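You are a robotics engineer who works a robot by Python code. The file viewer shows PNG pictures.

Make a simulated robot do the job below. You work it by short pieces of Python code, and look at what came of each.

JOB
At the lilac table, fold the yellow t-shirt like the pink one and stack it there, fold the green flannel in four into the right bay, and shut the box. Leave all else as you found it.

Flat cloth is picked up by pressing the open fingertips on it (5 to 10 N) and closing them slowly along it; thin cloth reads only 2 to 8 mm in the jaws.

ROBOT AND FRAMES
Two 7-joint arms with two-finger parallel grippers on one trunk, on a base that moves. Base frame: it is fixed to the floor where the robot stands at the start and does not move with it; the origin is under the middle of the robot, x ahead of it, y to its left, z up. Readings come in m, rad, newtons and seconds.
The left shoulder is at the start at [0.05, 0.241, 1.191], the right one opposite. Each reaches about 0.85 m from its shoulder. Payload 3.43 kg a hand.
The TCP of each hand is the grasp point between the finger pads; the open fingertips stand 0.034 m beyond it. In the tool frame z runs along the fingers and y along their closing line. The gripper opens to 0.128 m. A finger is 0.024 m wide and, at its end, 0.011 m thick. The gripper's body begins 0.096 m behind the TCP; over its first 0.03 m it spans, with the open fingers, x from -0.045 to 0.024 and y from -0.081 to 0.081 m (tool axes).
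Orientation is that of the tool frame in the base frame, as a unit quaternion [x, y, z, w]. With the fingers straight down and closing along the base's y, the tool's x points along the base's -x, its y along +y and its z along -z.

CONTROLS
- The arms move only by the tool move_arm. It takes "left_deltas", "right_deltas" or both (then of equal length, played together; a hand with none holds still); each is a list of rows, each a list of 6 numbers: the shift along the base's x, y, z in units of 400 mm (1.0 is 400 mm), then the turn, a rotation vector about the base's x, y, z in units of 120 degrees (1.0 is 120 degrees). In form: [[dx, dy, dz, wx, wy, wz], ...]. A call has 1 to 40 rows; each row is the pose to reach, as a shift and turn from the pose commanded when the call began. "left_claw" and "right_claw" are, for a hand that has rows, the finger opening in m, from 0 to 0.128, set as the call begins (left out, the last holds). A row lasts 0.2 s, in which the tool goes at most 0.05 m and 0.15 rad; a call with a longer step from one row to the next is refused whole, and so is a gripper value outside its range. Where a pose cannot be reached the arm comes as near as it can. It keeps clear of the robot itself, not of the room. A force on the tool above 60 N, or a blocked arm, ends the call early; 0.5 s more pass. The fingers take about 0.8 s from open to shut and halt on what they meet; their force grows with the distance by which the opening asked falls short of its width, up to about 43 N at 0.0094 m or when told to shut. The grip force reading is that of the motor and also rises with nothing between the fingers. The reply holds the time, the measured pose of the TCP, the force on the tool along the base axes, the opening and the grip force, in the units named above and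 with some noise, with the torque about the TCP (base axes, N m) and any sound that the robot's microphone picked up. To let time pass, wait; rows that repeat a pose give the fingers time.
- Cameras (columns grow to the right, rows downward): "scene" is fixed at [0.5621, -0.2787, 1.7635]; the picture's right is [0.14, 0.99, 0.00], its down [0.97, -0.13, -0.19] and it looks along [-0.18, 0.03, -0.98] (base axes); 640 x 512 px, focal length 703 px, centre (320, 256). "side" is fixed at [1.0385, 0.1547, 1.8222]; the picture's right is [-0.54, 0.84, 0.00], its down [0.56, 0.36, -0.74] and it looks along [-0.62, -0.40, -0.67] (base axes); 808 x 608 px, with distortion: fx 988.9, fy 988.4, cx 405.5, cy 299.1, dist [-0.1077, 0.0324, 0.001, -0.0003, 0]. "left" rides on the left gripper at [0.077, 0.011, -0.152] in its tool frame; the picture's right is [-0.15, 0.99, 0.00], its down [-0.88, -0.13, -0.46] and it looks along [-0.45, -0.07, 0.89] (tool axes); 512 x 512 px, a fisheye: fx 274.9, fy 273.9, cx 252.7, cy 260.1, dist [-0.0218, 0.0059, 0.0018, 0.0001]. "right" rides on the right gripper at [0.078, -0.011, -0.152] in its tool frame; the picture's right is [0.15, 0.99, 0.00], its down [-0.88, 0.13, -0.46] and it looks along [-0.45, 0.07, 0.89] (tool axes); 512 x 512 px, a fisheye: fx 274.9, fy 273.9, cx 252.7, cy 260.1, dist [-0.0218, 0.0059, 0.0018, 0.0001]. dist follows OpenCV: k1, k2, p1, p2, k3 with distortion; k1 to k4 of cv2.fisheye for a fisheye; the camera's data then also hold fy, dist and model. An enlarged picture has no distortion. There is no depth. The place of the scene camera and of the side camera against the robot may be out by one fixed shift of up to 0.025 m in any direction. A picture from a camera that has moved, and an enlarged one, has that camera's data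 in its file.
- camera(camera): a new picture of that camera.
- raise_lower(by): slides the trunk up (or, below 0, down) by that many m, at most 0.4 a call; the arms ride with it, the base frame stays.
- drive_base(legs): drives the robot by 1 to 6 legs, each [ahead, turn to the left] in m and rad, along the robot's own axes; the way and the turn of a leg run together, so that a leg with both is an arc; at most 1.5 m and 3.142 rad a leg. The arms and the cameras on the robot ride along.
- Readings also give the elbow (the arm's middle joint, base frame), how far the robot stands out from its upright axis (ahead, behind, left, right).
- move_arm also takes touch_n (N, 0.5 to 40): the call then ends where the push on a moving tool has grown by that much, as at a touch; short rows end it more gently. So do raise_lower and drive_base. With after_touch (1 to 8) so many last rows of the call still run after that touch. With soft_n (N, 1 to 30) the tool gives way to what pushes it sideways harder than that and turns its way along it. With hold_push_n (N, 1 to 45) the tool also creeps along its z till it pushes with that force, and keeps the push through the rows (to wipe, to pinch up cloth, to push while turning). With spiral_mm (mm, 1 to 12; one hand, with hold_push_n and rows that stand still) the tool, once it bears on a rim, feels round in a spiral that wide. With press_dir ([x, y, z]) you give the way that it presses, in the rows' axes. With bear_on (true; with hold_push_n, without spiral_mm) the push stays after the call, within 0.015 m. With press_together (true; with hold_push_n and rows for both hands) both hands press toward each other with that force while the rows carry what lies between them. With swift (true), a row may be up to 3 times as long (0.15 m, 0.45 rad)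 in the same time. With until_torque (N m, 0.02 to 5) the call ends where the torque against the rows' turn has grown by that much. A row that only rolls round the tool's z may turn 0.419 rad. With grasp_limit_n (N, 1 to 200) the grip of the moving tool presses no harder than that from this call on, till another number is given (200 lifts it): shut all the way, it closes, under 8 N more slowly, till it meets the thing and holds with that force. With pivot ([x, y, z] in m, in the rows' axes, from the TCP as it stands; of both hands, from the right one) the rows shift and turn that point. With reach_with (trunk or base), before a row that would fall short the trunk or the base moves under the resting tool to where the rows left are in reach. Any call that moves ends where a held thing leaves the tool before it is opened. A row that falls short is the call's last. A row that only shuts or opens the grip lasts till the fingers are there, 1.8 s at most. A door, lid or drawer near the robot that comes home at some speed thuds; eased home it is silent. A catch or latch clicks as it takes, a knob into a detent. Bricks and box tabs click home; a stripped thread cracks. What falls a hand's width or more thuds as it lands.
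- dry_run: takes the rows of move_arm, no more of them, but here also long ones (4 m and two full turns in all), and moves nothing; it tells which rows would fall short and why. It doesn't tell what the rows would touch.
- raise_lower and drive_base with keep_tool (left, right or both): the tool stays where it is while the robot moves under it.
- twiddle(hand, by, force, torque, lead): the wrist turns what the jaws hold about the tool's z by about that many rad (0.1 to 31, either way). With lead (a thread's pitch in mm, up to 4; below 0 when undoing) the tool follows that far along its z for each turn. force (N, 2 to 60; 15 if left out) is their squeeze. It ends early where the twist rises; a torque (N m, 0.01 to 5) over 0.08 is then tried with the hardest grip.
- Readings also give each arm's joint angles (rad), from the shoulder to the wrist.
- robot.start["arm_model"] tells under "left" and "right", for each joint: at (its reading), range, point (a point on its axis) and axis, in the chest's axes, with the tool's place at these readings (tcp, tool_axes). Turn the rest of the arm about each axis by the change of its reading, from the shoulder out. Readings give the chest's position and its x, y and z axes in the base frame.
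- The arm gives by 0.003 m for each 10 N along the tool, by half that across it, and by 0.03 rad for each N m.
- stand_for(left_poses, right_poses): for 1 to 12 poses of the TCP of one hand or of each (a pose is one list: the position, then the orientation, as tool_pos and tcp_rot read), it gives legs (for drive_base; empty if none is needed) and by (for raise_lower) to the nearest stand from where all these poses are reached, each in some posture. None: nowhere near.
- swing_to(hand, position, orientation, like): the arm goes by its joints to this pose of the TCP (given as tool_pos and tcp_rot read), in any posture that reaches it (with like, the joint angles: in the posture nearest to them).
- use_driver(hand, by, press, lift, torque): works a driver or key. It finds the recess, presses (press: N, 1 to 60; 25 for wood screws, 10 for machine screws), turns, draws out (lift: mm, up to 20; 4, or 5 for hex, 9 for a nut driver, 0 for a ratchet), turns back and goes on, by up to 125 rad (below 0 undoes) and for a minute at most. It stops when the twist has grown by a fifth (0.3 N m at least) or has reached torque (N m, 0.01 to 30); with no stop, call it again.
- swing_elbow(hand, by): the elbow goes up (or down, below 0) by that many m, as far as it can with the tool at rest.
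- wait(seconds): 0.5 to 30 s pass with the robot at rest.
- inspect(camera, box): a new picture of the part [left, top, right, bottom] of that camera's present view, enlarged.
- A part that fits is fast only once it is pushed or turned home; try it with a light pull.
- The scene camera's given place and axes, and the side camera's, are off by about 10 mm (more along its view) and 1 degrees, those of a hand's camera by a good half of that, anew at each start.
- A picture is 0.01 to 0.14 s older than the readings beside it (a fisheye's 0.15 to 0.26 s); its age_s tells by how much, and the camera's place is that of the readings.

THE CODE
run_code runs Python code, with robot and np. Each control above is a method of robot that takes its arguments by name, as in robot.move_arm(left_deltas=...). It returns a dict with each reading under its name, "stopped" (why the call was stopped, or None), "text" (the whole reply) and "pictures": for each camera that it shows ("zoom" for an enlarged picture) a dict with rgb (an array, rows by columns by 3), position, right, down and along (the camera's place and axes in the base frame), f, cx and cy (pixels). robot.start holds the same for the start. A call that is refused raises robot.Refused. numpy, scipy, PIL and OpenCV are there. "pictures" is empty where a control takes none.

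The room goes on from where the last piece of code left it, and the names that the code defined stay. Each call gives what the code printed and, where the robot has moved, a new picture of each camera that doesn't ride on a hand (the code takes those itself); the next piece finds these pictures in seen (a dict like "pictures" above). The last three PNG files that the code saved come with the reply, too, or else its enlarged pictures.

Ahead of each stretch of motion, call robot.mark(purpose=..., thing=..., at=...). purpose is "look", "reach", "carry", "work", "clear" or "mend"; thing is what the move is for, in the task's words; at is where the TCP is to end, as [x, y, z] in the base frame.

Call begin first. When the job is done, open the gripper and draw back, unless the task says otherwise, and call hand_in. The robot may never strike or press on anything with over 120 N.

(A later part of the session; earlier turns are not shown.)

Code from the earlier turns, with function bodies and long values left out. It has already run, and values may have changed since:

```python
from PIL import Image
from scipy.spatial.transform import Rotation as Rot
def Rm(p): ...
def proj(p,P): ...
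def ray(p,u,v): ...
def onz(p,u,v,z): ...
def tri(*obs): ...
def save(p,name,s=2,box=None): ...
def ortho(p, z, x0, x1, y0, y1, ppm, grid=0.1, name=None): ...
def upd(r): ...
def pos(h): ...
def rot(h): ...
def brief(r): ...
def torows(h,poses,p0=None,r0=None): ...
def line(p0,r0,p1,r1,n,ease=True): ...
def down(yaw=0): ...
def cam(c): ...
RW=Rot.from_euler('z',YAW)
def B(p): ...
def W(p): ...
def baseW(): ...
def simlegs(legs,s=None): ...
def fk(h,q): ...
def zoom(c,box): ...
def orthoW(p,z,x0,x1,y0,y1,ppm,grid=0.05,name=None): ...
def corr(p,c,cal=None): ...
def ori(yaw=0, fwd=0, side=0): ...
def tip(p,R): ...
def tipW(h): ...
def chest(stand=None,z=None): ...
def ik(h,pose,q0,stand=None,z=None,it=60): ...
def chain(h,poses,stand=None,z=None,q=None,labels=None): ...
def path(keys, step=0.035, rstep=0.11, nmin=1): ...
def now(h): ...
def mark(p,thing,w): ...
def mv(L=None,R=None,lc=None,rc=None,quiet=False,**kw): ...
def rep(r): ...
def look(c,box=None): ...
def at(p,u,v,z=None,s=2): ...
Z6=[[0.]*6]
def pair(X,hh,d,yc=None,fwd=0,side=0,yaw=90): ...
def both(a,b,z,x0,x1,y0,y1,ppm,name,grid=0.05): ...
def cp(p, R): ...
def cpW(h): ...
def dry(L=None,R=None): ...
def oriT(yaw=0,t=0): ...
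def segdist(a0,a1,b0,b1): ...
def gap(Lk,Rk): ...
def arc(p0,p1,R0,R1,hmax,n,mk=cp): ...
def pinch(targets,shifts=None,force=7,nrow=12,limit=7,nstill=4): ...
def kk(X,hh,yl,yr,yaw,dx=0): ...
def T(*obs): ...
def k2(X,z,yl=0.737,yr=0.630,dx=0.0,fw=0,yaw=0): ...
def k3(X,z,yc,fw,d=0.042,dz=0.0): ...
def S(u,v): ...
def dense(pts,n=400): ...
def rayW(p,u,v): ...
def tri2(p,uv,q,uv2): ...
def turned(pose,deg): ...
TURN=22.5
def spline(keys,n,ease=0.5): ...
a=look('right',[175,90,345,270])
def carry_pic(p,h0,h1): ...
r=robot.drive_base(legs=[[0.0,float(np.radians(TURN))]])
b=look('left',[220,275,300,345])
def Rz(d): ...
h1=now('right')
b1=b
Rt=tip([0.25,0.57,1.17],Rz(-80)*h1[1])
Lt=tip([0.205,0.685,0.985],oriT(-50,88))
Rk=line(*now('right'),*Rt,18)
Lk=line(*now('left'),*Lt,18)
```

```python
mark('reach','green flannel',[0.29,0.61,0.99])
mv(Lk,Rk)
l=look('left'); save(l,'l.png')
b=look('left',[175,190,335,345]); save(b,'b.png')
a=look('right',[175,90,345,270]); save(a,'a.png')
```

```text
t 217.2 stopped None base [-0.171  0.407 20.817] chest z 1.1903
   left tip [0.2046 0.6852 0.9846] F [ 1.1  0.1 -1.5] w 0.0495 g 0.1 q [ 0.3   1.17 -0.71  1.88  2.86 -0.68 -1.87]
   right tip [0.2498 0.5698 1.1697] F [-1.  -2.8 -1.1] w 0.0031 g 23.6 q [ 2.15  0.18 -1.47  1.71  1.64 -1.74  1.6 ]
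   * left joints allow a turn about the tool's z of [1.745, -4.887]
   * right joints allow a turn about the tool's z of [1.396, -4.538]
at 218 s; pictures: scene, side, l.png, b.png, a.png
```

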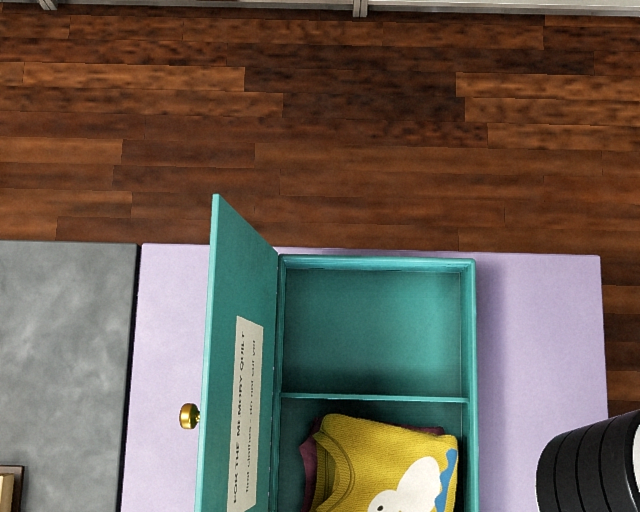

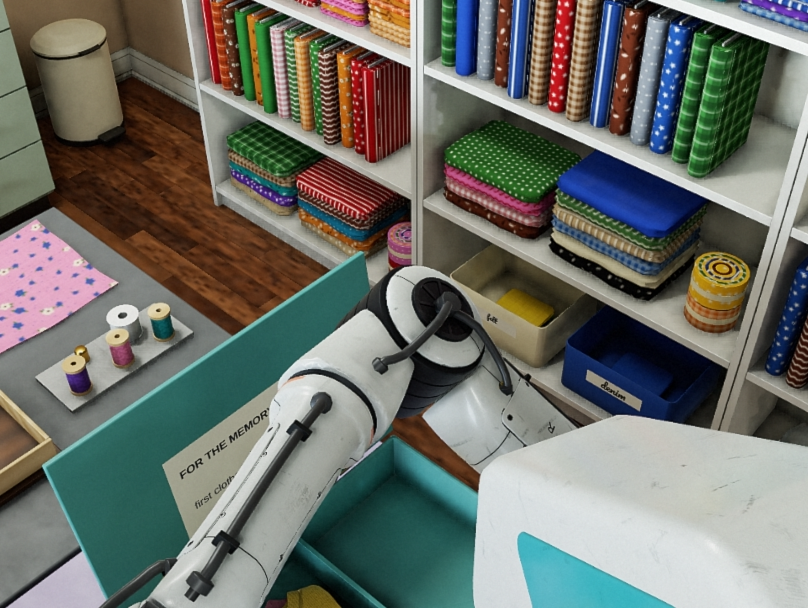

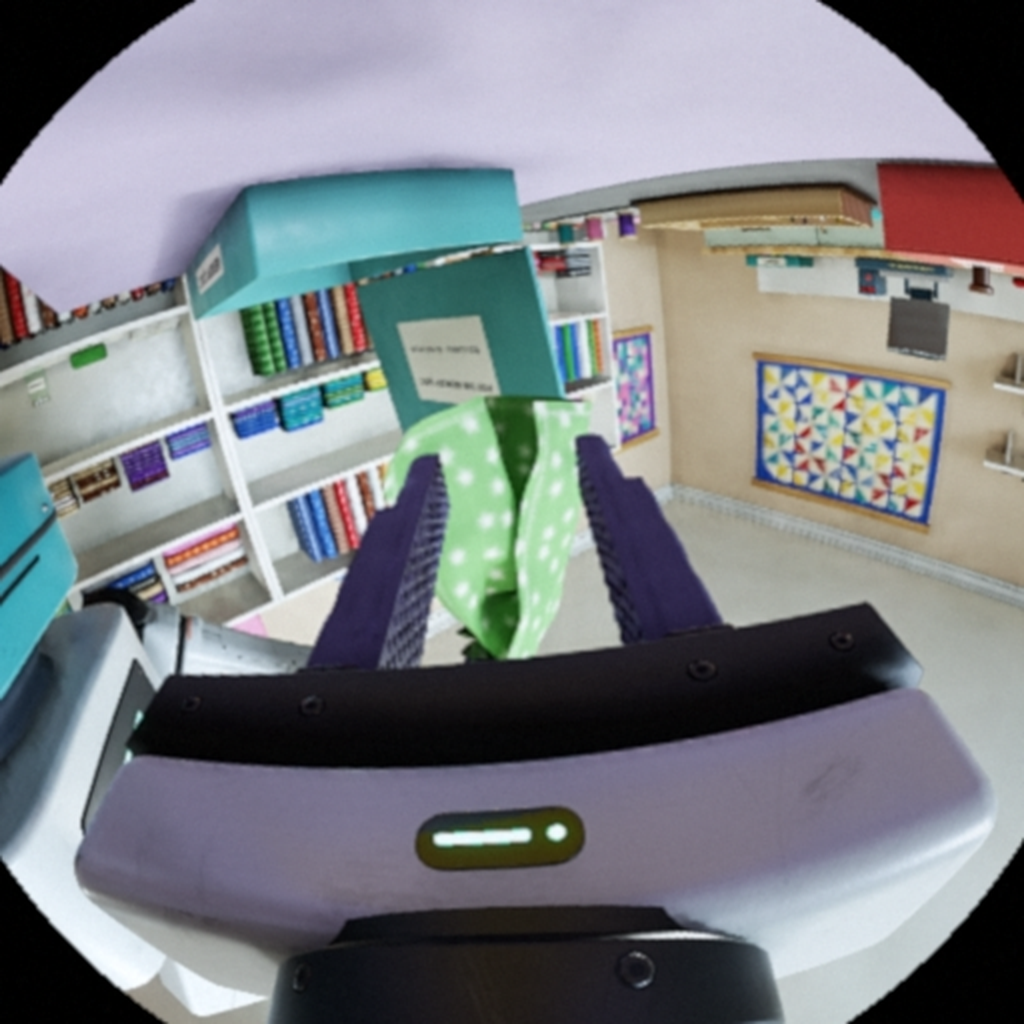

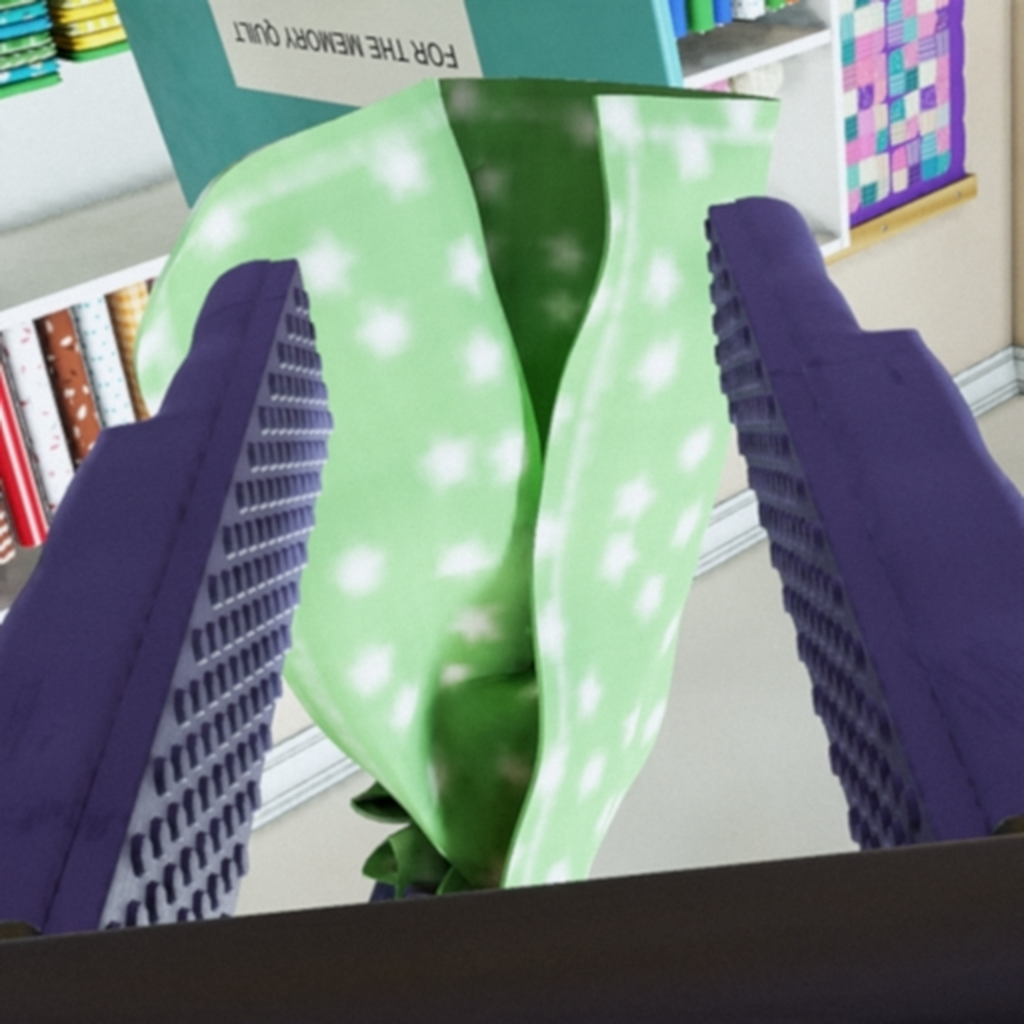

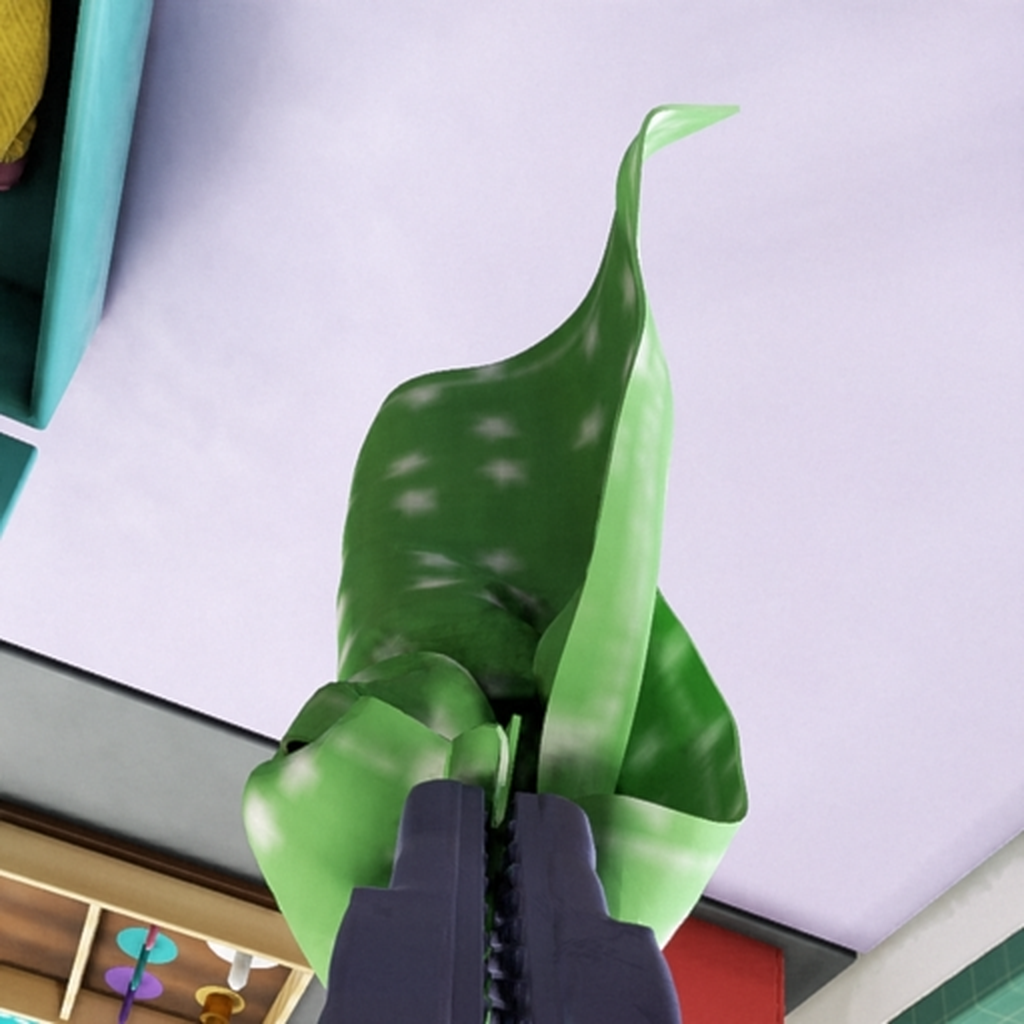

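```python
bc=carry_pic(b1,h1,now('right'))
for u1,u2 in [((150,415),(597,96)),((158,490),(620,122)),((190,595),(692,155)),((262,590),(738,115)),((112,650),(612,215))]:
    print(T((bc,*u1),(b,*u2)))
print('fold',T((a,628,180),(b,440,80)))
print('C',T((a,738,108),(bc,200,456)))
print('cam',W(b['position']))
b2=look('left',[245,185,305,245]); save(b2,'b.png')
```

```text
(array([0.2914, 0.6074, 0.9856]), [0.0007, 0.0007])
(array([0.2968, 0.6074, 0.9924]), [0.0012, 0.0012])
(array([0.3152, 0.6066, 1.0025]), [0.0004, 0.0004])
(array([0.3355, 0.6007, 1.    ]), [0.0005, 0.0005])
(array([0.2879, 0.6131, 1.0086]), [0.0024, 0.0024])
fold (array([0.2522, 0.5878, 0.9697]), [0.0155, 0.0155])
C (array([0.2057, 0.5924, 0.999 ]), [0.0066, 0.0066])
cam [0.0851 0.8393 0.914 ]
at 218 s; pictures: b.png
```

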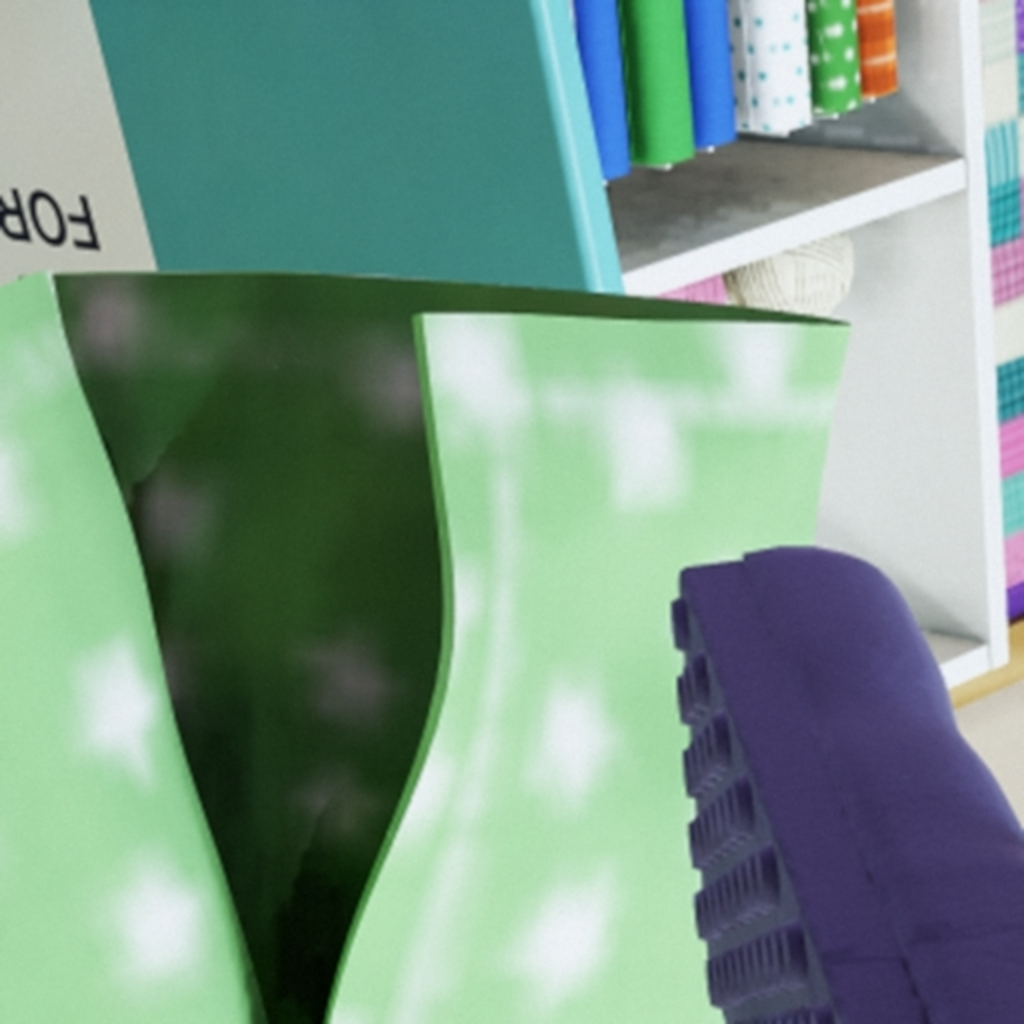

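```python
RL=oriT(-28,97); f=RW.inv().apply(RL.apply([0,0,1])); print(f.round(2))
G=np.array([0.315,0.6005,1.001])
pre=tip(G-0.055*f,RL)
Lk=spline([now('left'),tip(G-0.09*f+[0,0.012,0],oriT(-37,94)),pre],8)
if dry(Lk+line(*pre,*tip(G,RL),4),None):
    mv(Lk,None,lc=0.036)
    b=look('left',[200,185,320,305]); save(b,'b.png')
    print(proj(b,B([0.2914,0.6074,0.9856])))
    save(look('right'),'r.png')
```

```text
[ 0.88 -0.47  0.12]
dry: every row is in reach
t 220.0 stopped None base [-0.171  0.407 20.817] chest z 1.1897
   left tip [0.2673 0.6257 0.9954] F [ 1.  -0.5 -2.3] w 0.0359 g 0.0 q [ 0.03  0.72 -0.53  2.07  2.44 -0.14 -1.8 ]
   right tip [0.25   0.5696 1.1697] F [-0.5 -2.  -2.3] w 0.0031 g 23.4 q [ 2.15  0.18 -1.47  1.71  1.64 -1.74  1.6 ]
   * left joints allow a turn about the tool's z of [1.745, -5.061]
[[203.586  112.3566]]
at 220 s; pictures: scene, side, b.png, r.png
```

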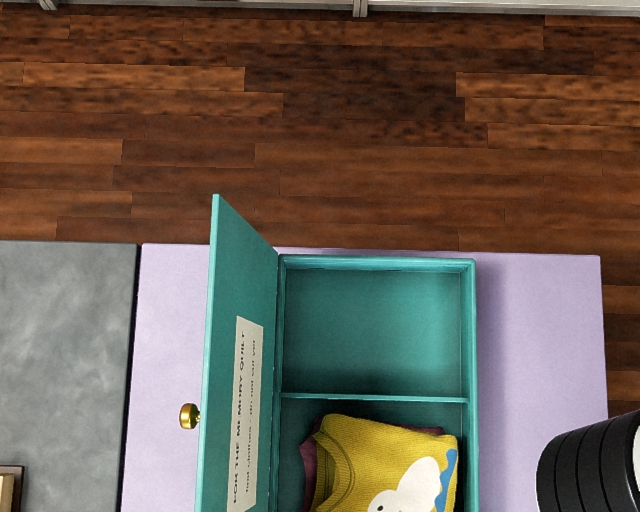

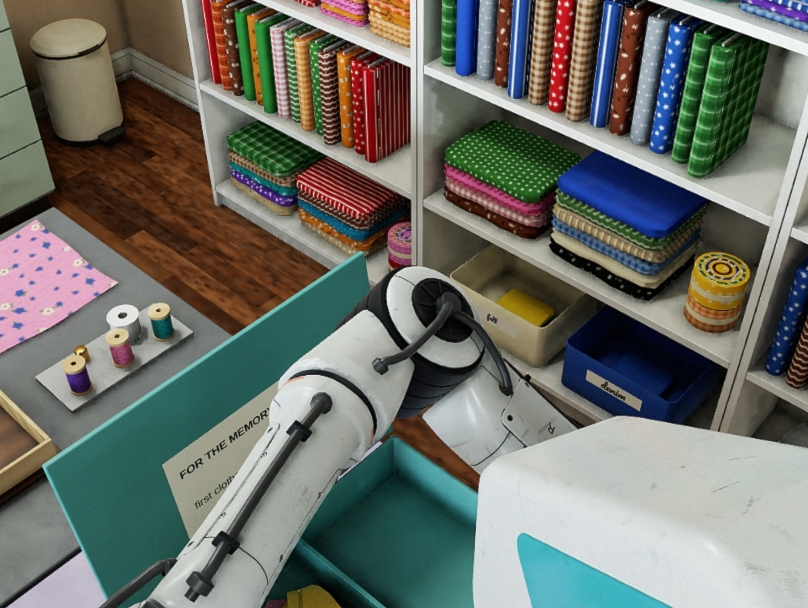

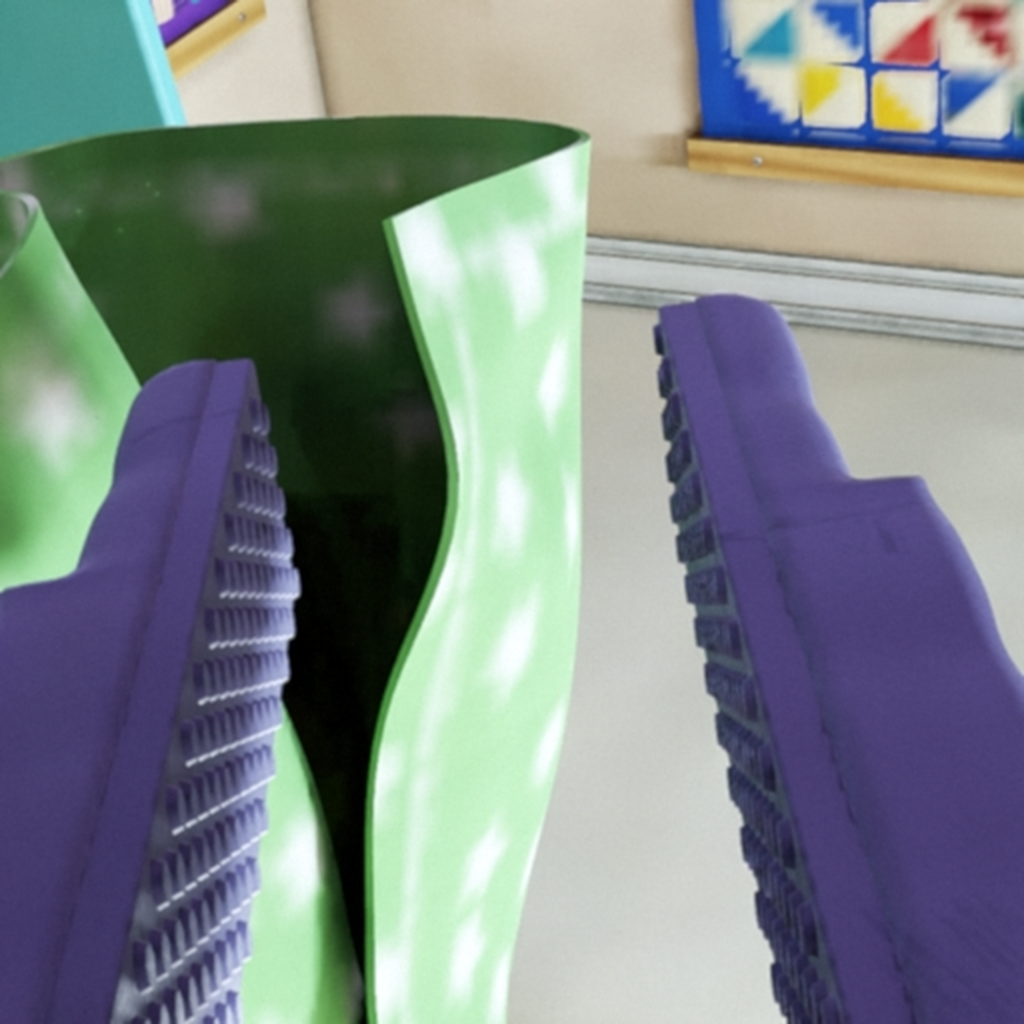

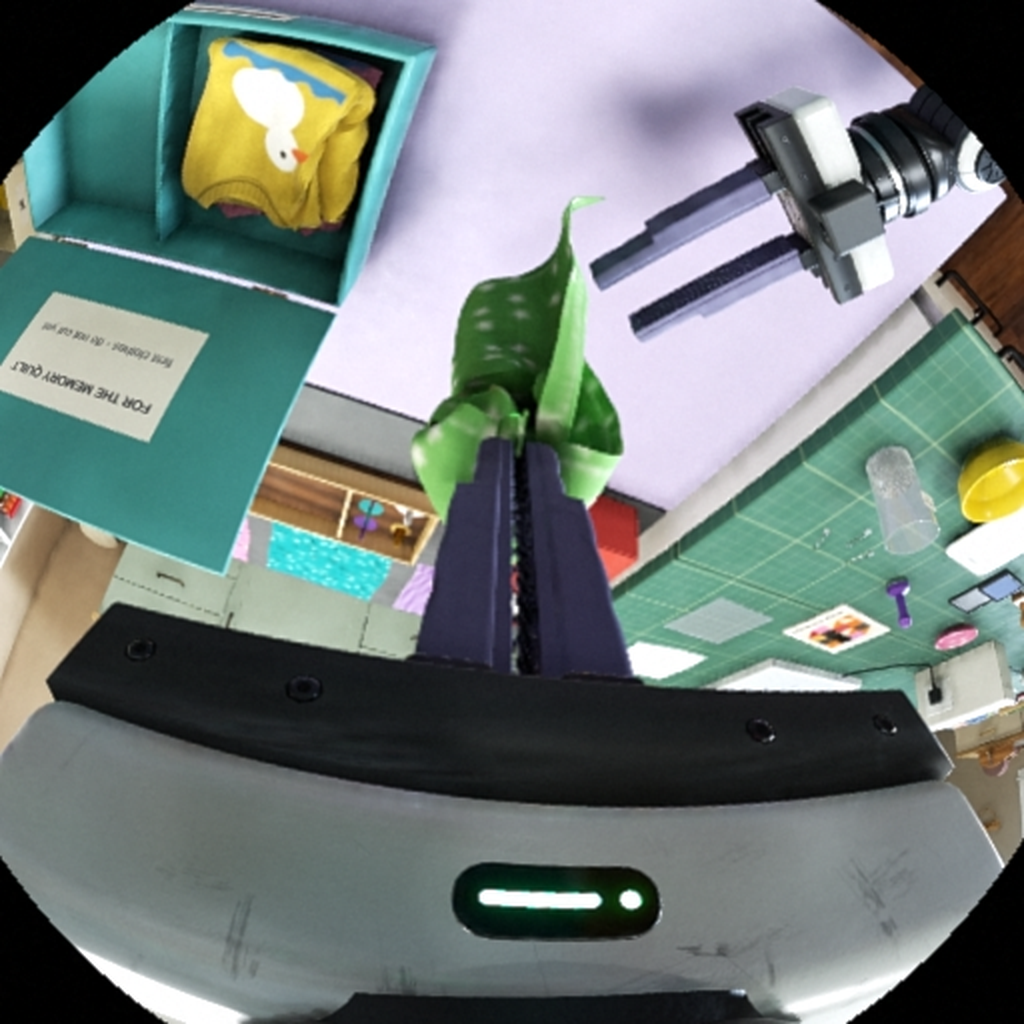

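```python
G2=G+0.005*f+[0,-0.001,0]
mv(line(*now('left'),*tip(G2,RL),5),None,quiet=True)
r=robot.move_arm(left_deltas=Z6*2,left_claw=0.0,grasp_limit_n=25); upd(r); rep(r)
b=look('left',[200,185,320,305]); save(b,'b.png')
```

```text
t 223.2 stopped None base [-0.171  0.407 20.817] chest z 1.1897
   left tip [0.3193 0.5974 1.0011] F [ 1.7  0.1 -1.8] w 0.002 g 43.3 q [ 0.29  0.65 -0.76  1.96  2.41 -0.01 -1.73]
   right tip [0.25   0.5695 1.1698] F [-0.6 -1.9 -2.1] w 0.0031 g 23.6 q [ 2.15  0.18 -1.47  1.71  1.64 -1.74  1.6 ]
   * left_mean force [-0.52, -1.2, -2.04]
   * right_mean force [-1.84, 0.58, -2.29]
   * left joints allow a turn about the tool's z of [6.283, -5.061]
at 223 s; pictures: scene, side, b.png
```

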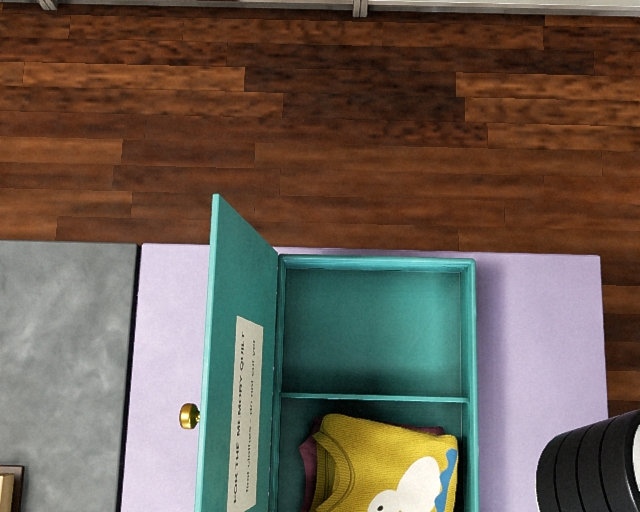

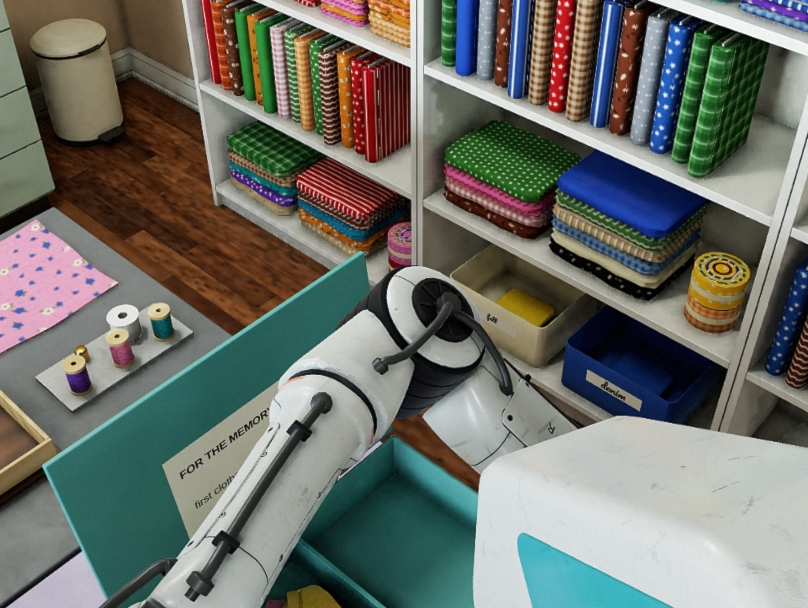

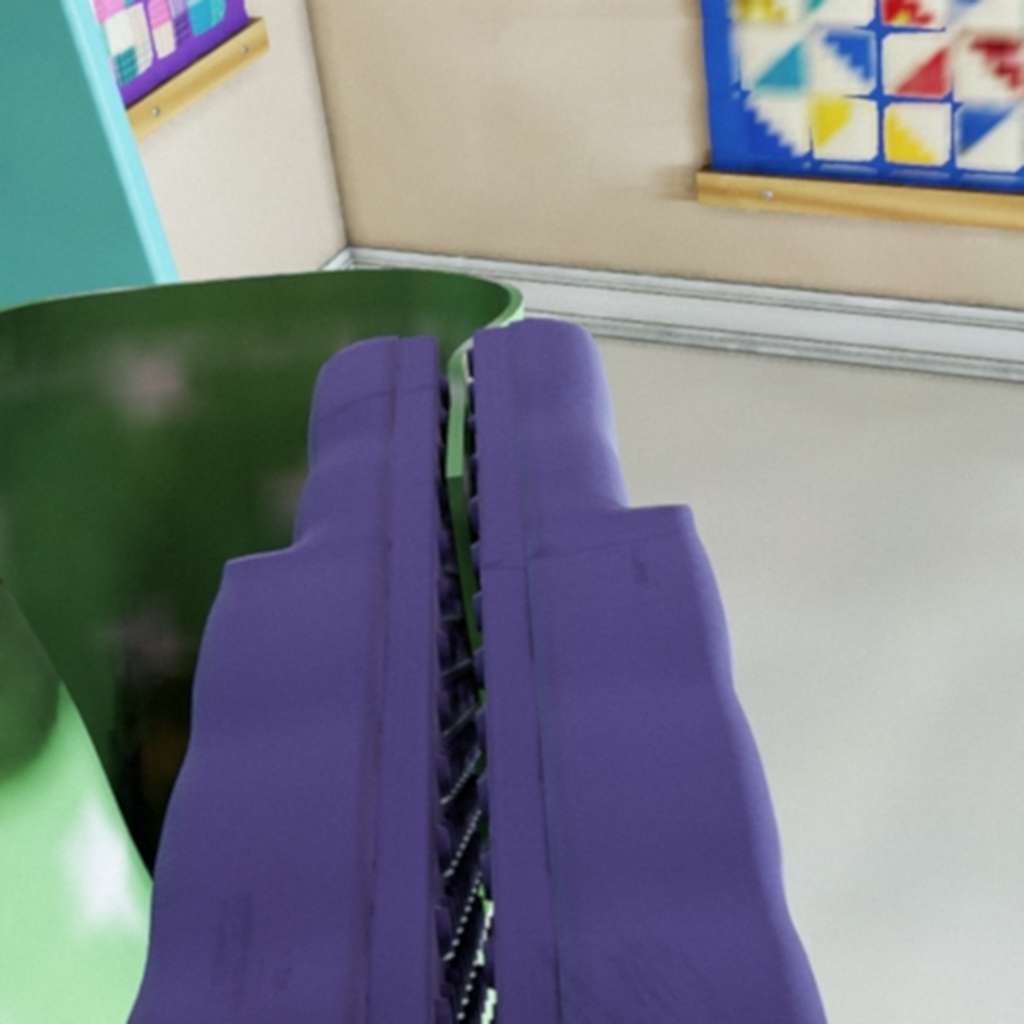

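```python
Lt=tip([0.22,0.745,1.14],oriT(-88,35)); Rt=tip([0.22,0.53,1.12],oriT(88,28))
Lk=line(*now('left'),*Lt,20); Rk=line(*now('right'),*Rt,20)
print(np.round(gap(Lk,Rk),2))
print([round(float(np.linalg.norm(a[0]+a[1].apply([0,0,.034])-b[0]-b[1].apply([0,0,.034]))),3) for a,b in zip(Lk,Rk)])
if dry(Lk,Rk):
    mark('work','green flannel',[0.22,0.745,1.14])
    mv(Lk,Rk)
    save(look('left'),'l.png'); save(look('right'),'r.png')
```

```text
[0.21 0.2  0.2  0.19 0.19 0.18 0.18 0.18 0.18 0.18 0.18 0.19 0.19 0.2  0.21 0.22 0.23 0.24 0.24 0.25]
[0.18, 0.174, 0.167, 0.161, 0.154, 0.148, 0.144, 0.14, 0.139, 0.139, 0.142, 0.147, 0.154, 0.163, 0.172, 0.182, 0.192, 0.201, 0.209, 0.216]
dry: every row is in reach
t 227.8 stopped None base [-0.171  0.407 20.817] chest z 1.1895
   left tip [0.2192 0.7443 1.14  ] F [0.5 0.3 1.8] w 0.002 g 25.9 q [ 1.82  0.77 -1.41  1.25  2.26 -1.77 -1.21]
   right tip [0.2206 0.5311 1.1205] F [ 1.6  1.1 -1.3] w 0.0031 g 23.5 q [ 1.79  0.66 -1.24  1.99  1.82 -1.43  0.23]
   * left joints allow a turn about the tool's z of [1.92, -4.538]
   * right joints allow a turn about the tool's z of [2.793, -3.142]
at 229 s; pictures: scene, side, l.png, r.png
```

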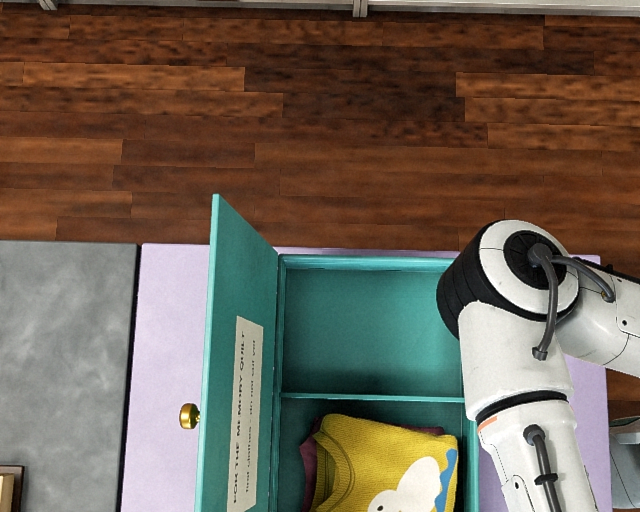

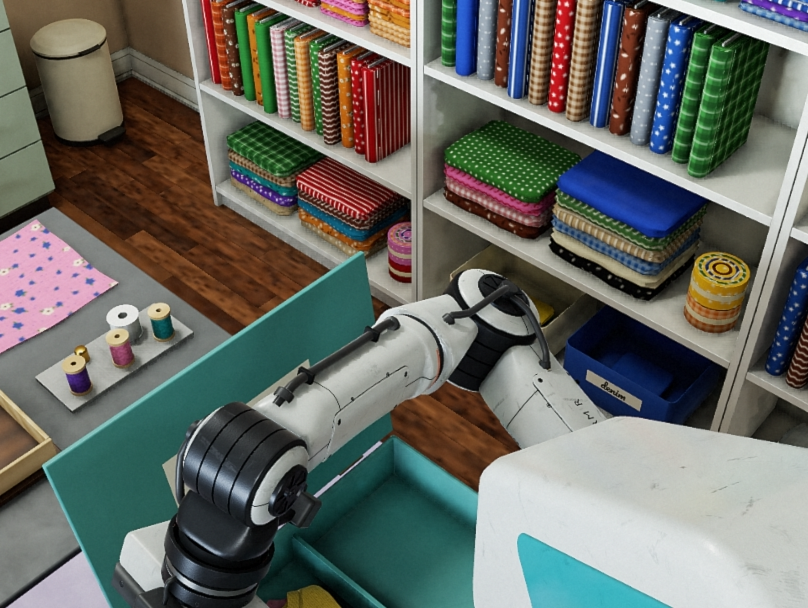

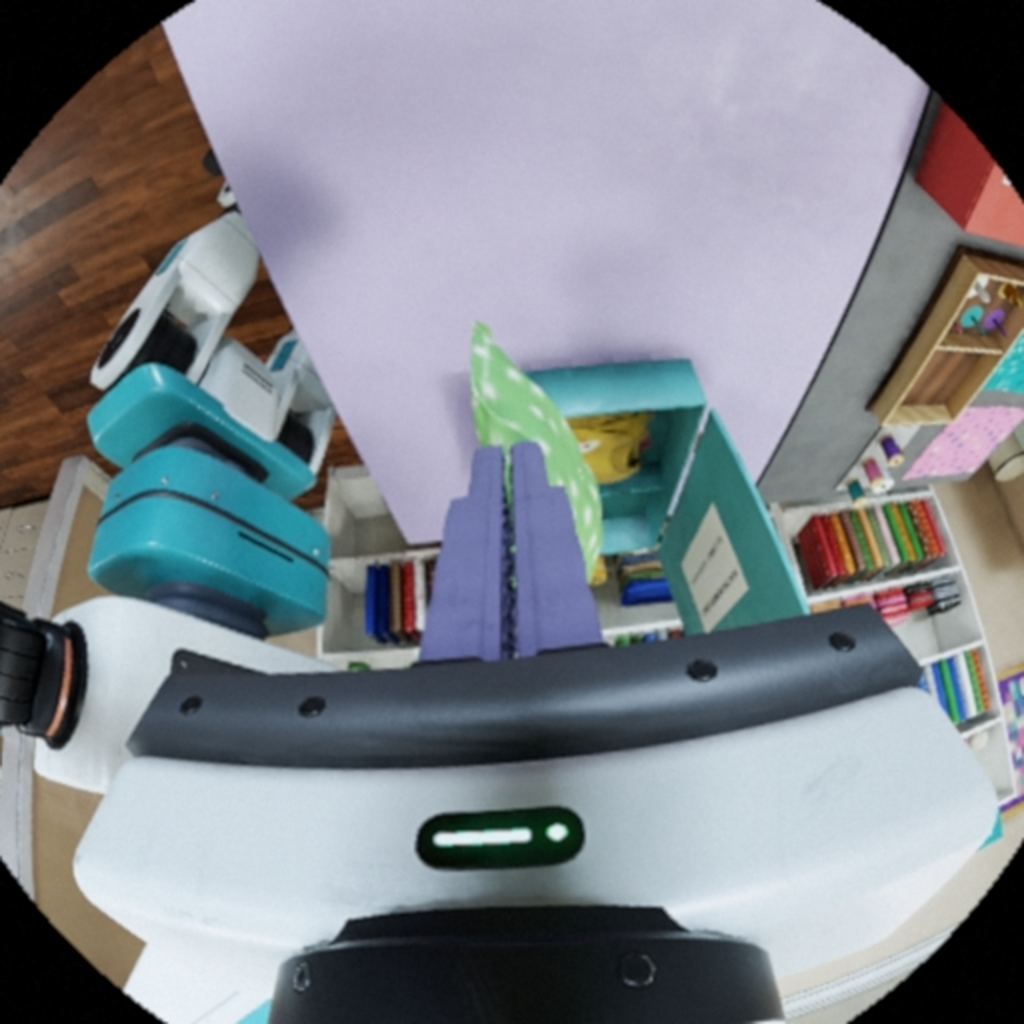

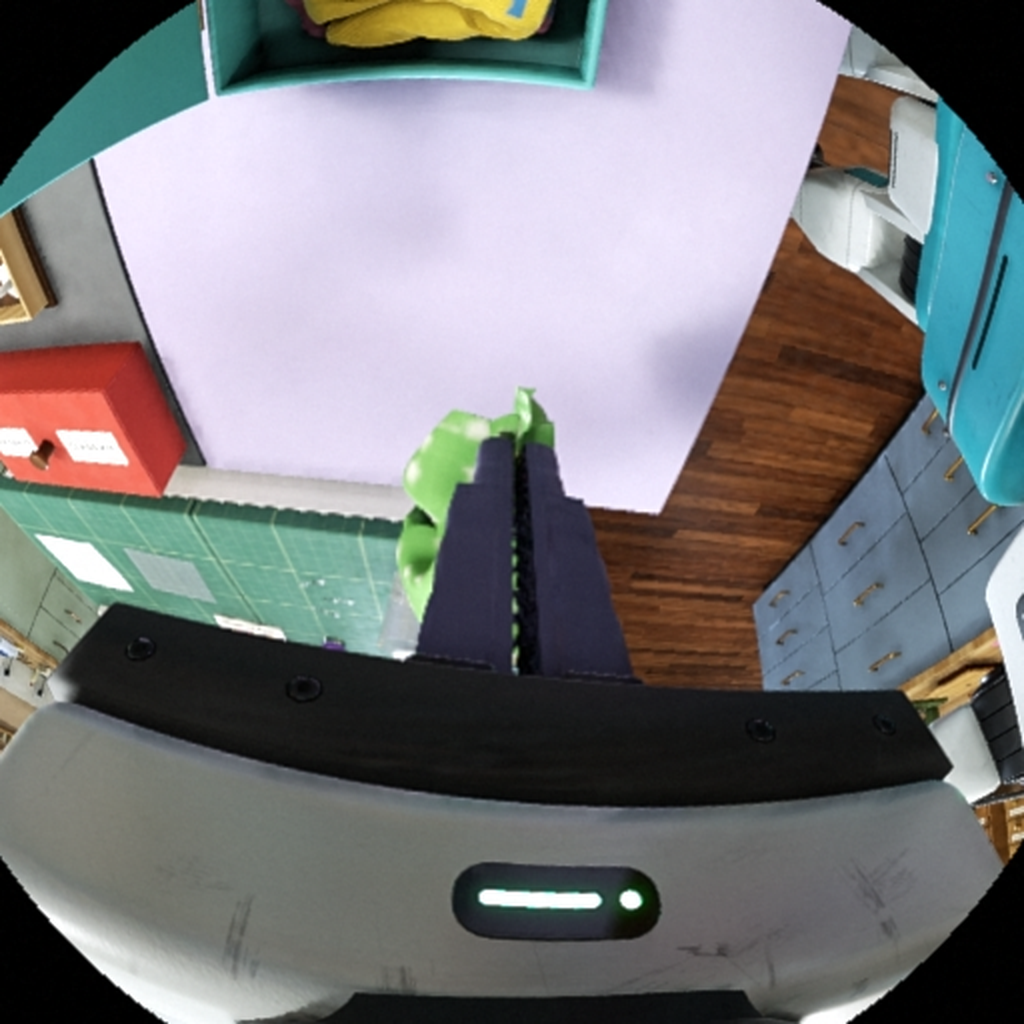

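```python
Lt=tip([0.30,0.72,1.24],ori(-88,25,0)); Rt=tip([0.235,0.555,0.985],oriT(68,72))
print(RW.inv().apply(Rt[1].apply([0,0,1])).round(2), W(Rt[0]+Rt[1].apply([0.078,0,-0.152])).round(3))
Lk=spline([now('left'),Lt],18,ease=0.9)
Rk=spline([now('right'),tip([0.222,0.515,1.06],oriT(80,48)),Rt],18,ease=0.9)
print(np.round(gap(Lk,Rk),2))
print([round(float(np.linalg.norm(a[0]+a[1].apply([0,0,.034])-b[0]-b[1].apply([0,0,.034]))),3) for a,b in zip(Lk,Rk)])
chain('left',[Lt]); chain('right',[Rt])
if dry(Lk,Rk):
    mark('mend','green flannel',[0.30,0.72,1.24])
    mv(Lk,Rk,rc=0.05)
    save(look('left'),'l.png'); save(look('right'),'r.png')
```

```text
[ 0.36  0.88 -0.31] [0.16  0.369 0.968]
[0.25 0.25 0.26 0.26 0.27 0.27 0.28 0.29 0.29 0.3  0.31 0.32 0.32 0.33 0.33 0.34 0.34 0.34]
[0.215, 0.217, 0.22, 0.225, 0.23, 0.236, 0.243, 0.25, 0.258, 0.265, 0.273, 0.281, 0.289, 0.295, 0.301, 0.306, 0.309, 0.311]
l 0 [ 2.22  0.52 -1.58  1.37  1.85 -1.6  -0.99] err 0.000 elbow [-0.05  0.86  1.36]
r 0 [ 0.8   0.98 -1.32  2.45  0.03 -0.67  1.05] err 0.000 elbow [0.18 0.02 1.06]
dry: every row is in reach
t 233.0 stopped None base [-0.171  0.407 20.817] chest z 1.1897
   left tip [0.3003 0.7205 1.2401] F [1.1 0.1 0.3] w 0.002 g 26.0 q [ 2.16  0.52 -1.48  1.36  1.79 -1.66 -0.98]
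   right tip [0.2343 0.5544 0.9845] F [ 0.3 -1.8 -1.6] w 0.0499 g 0.0 q [ 0.77  0.98 -1.29  2.46  0.04 -0.68  1.02]
   * left joints allow a turn about the tool's z of [1.92, -4.014]
   * right joints allow a turn about the tool's z of [3.491, -5.061]
at 235 s; pictures: scene, side, l.png, r.png
```

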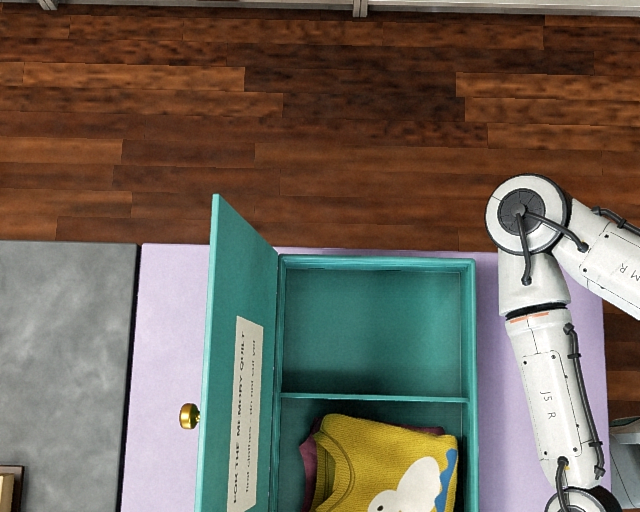

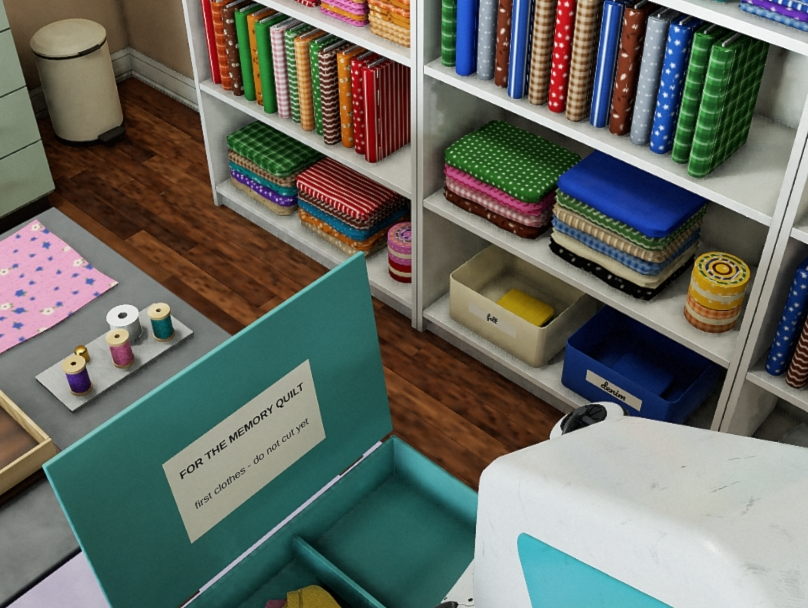

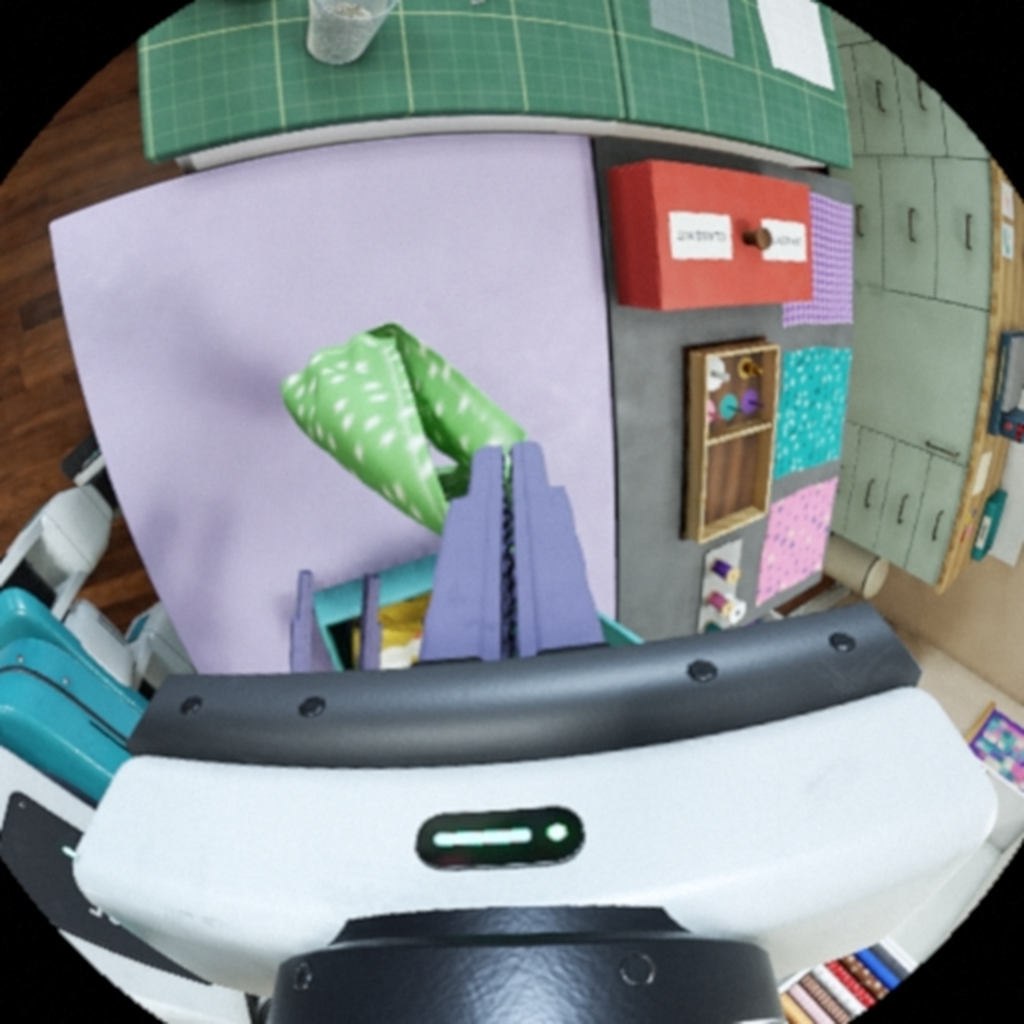

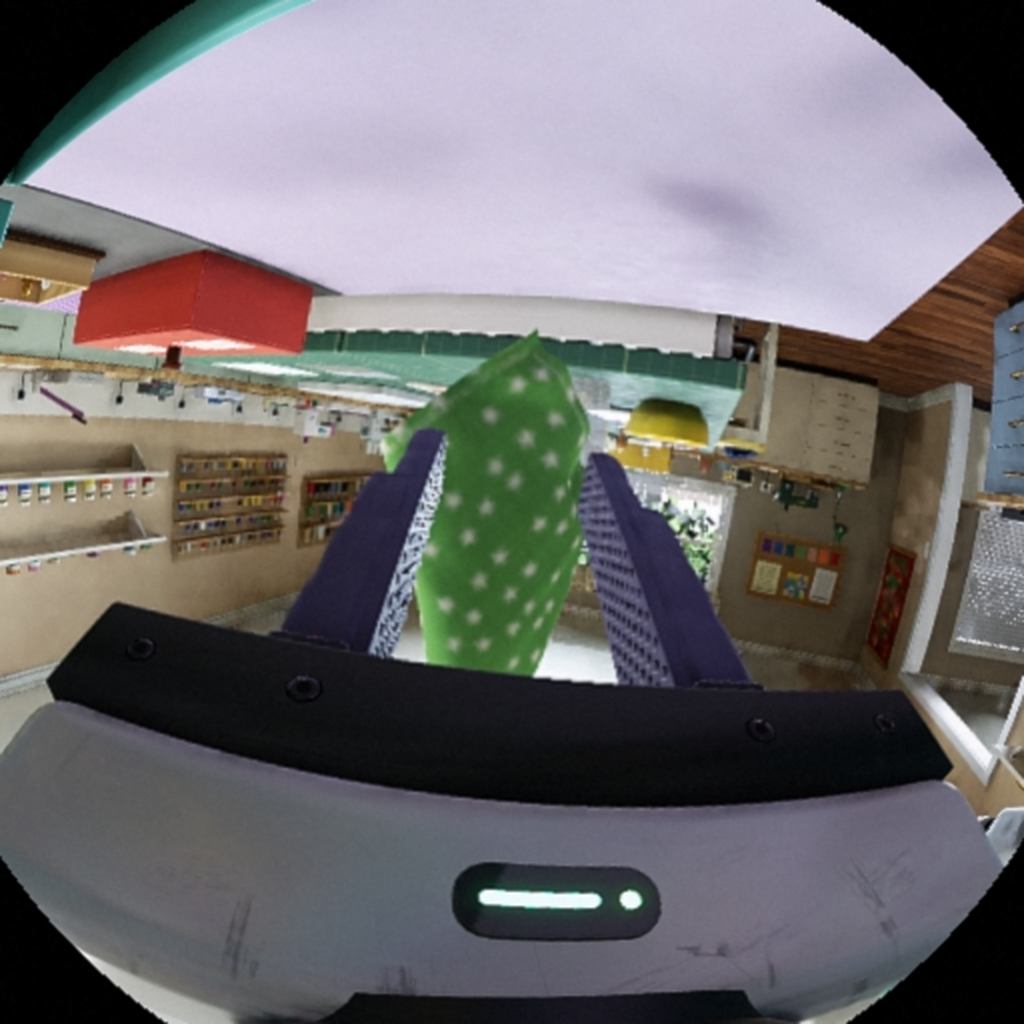

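```python
a=look('right',[160,150,340,345]); Image.fromarray(a['rgb'][::-1,::-1]).resize((1024,1024),Image.LANCZOS).save('af.png'); save(a,'a.png')
b=look('left',[130,145,280,285]); save(b,'b.png')
print(W(a['position']),W(b['position']))
```

```text
[0.1714 0.3703 0.9746] [0.2244 0.8002 1.4168]
at 240 s; pictures: af.png, a.png, b.png
```

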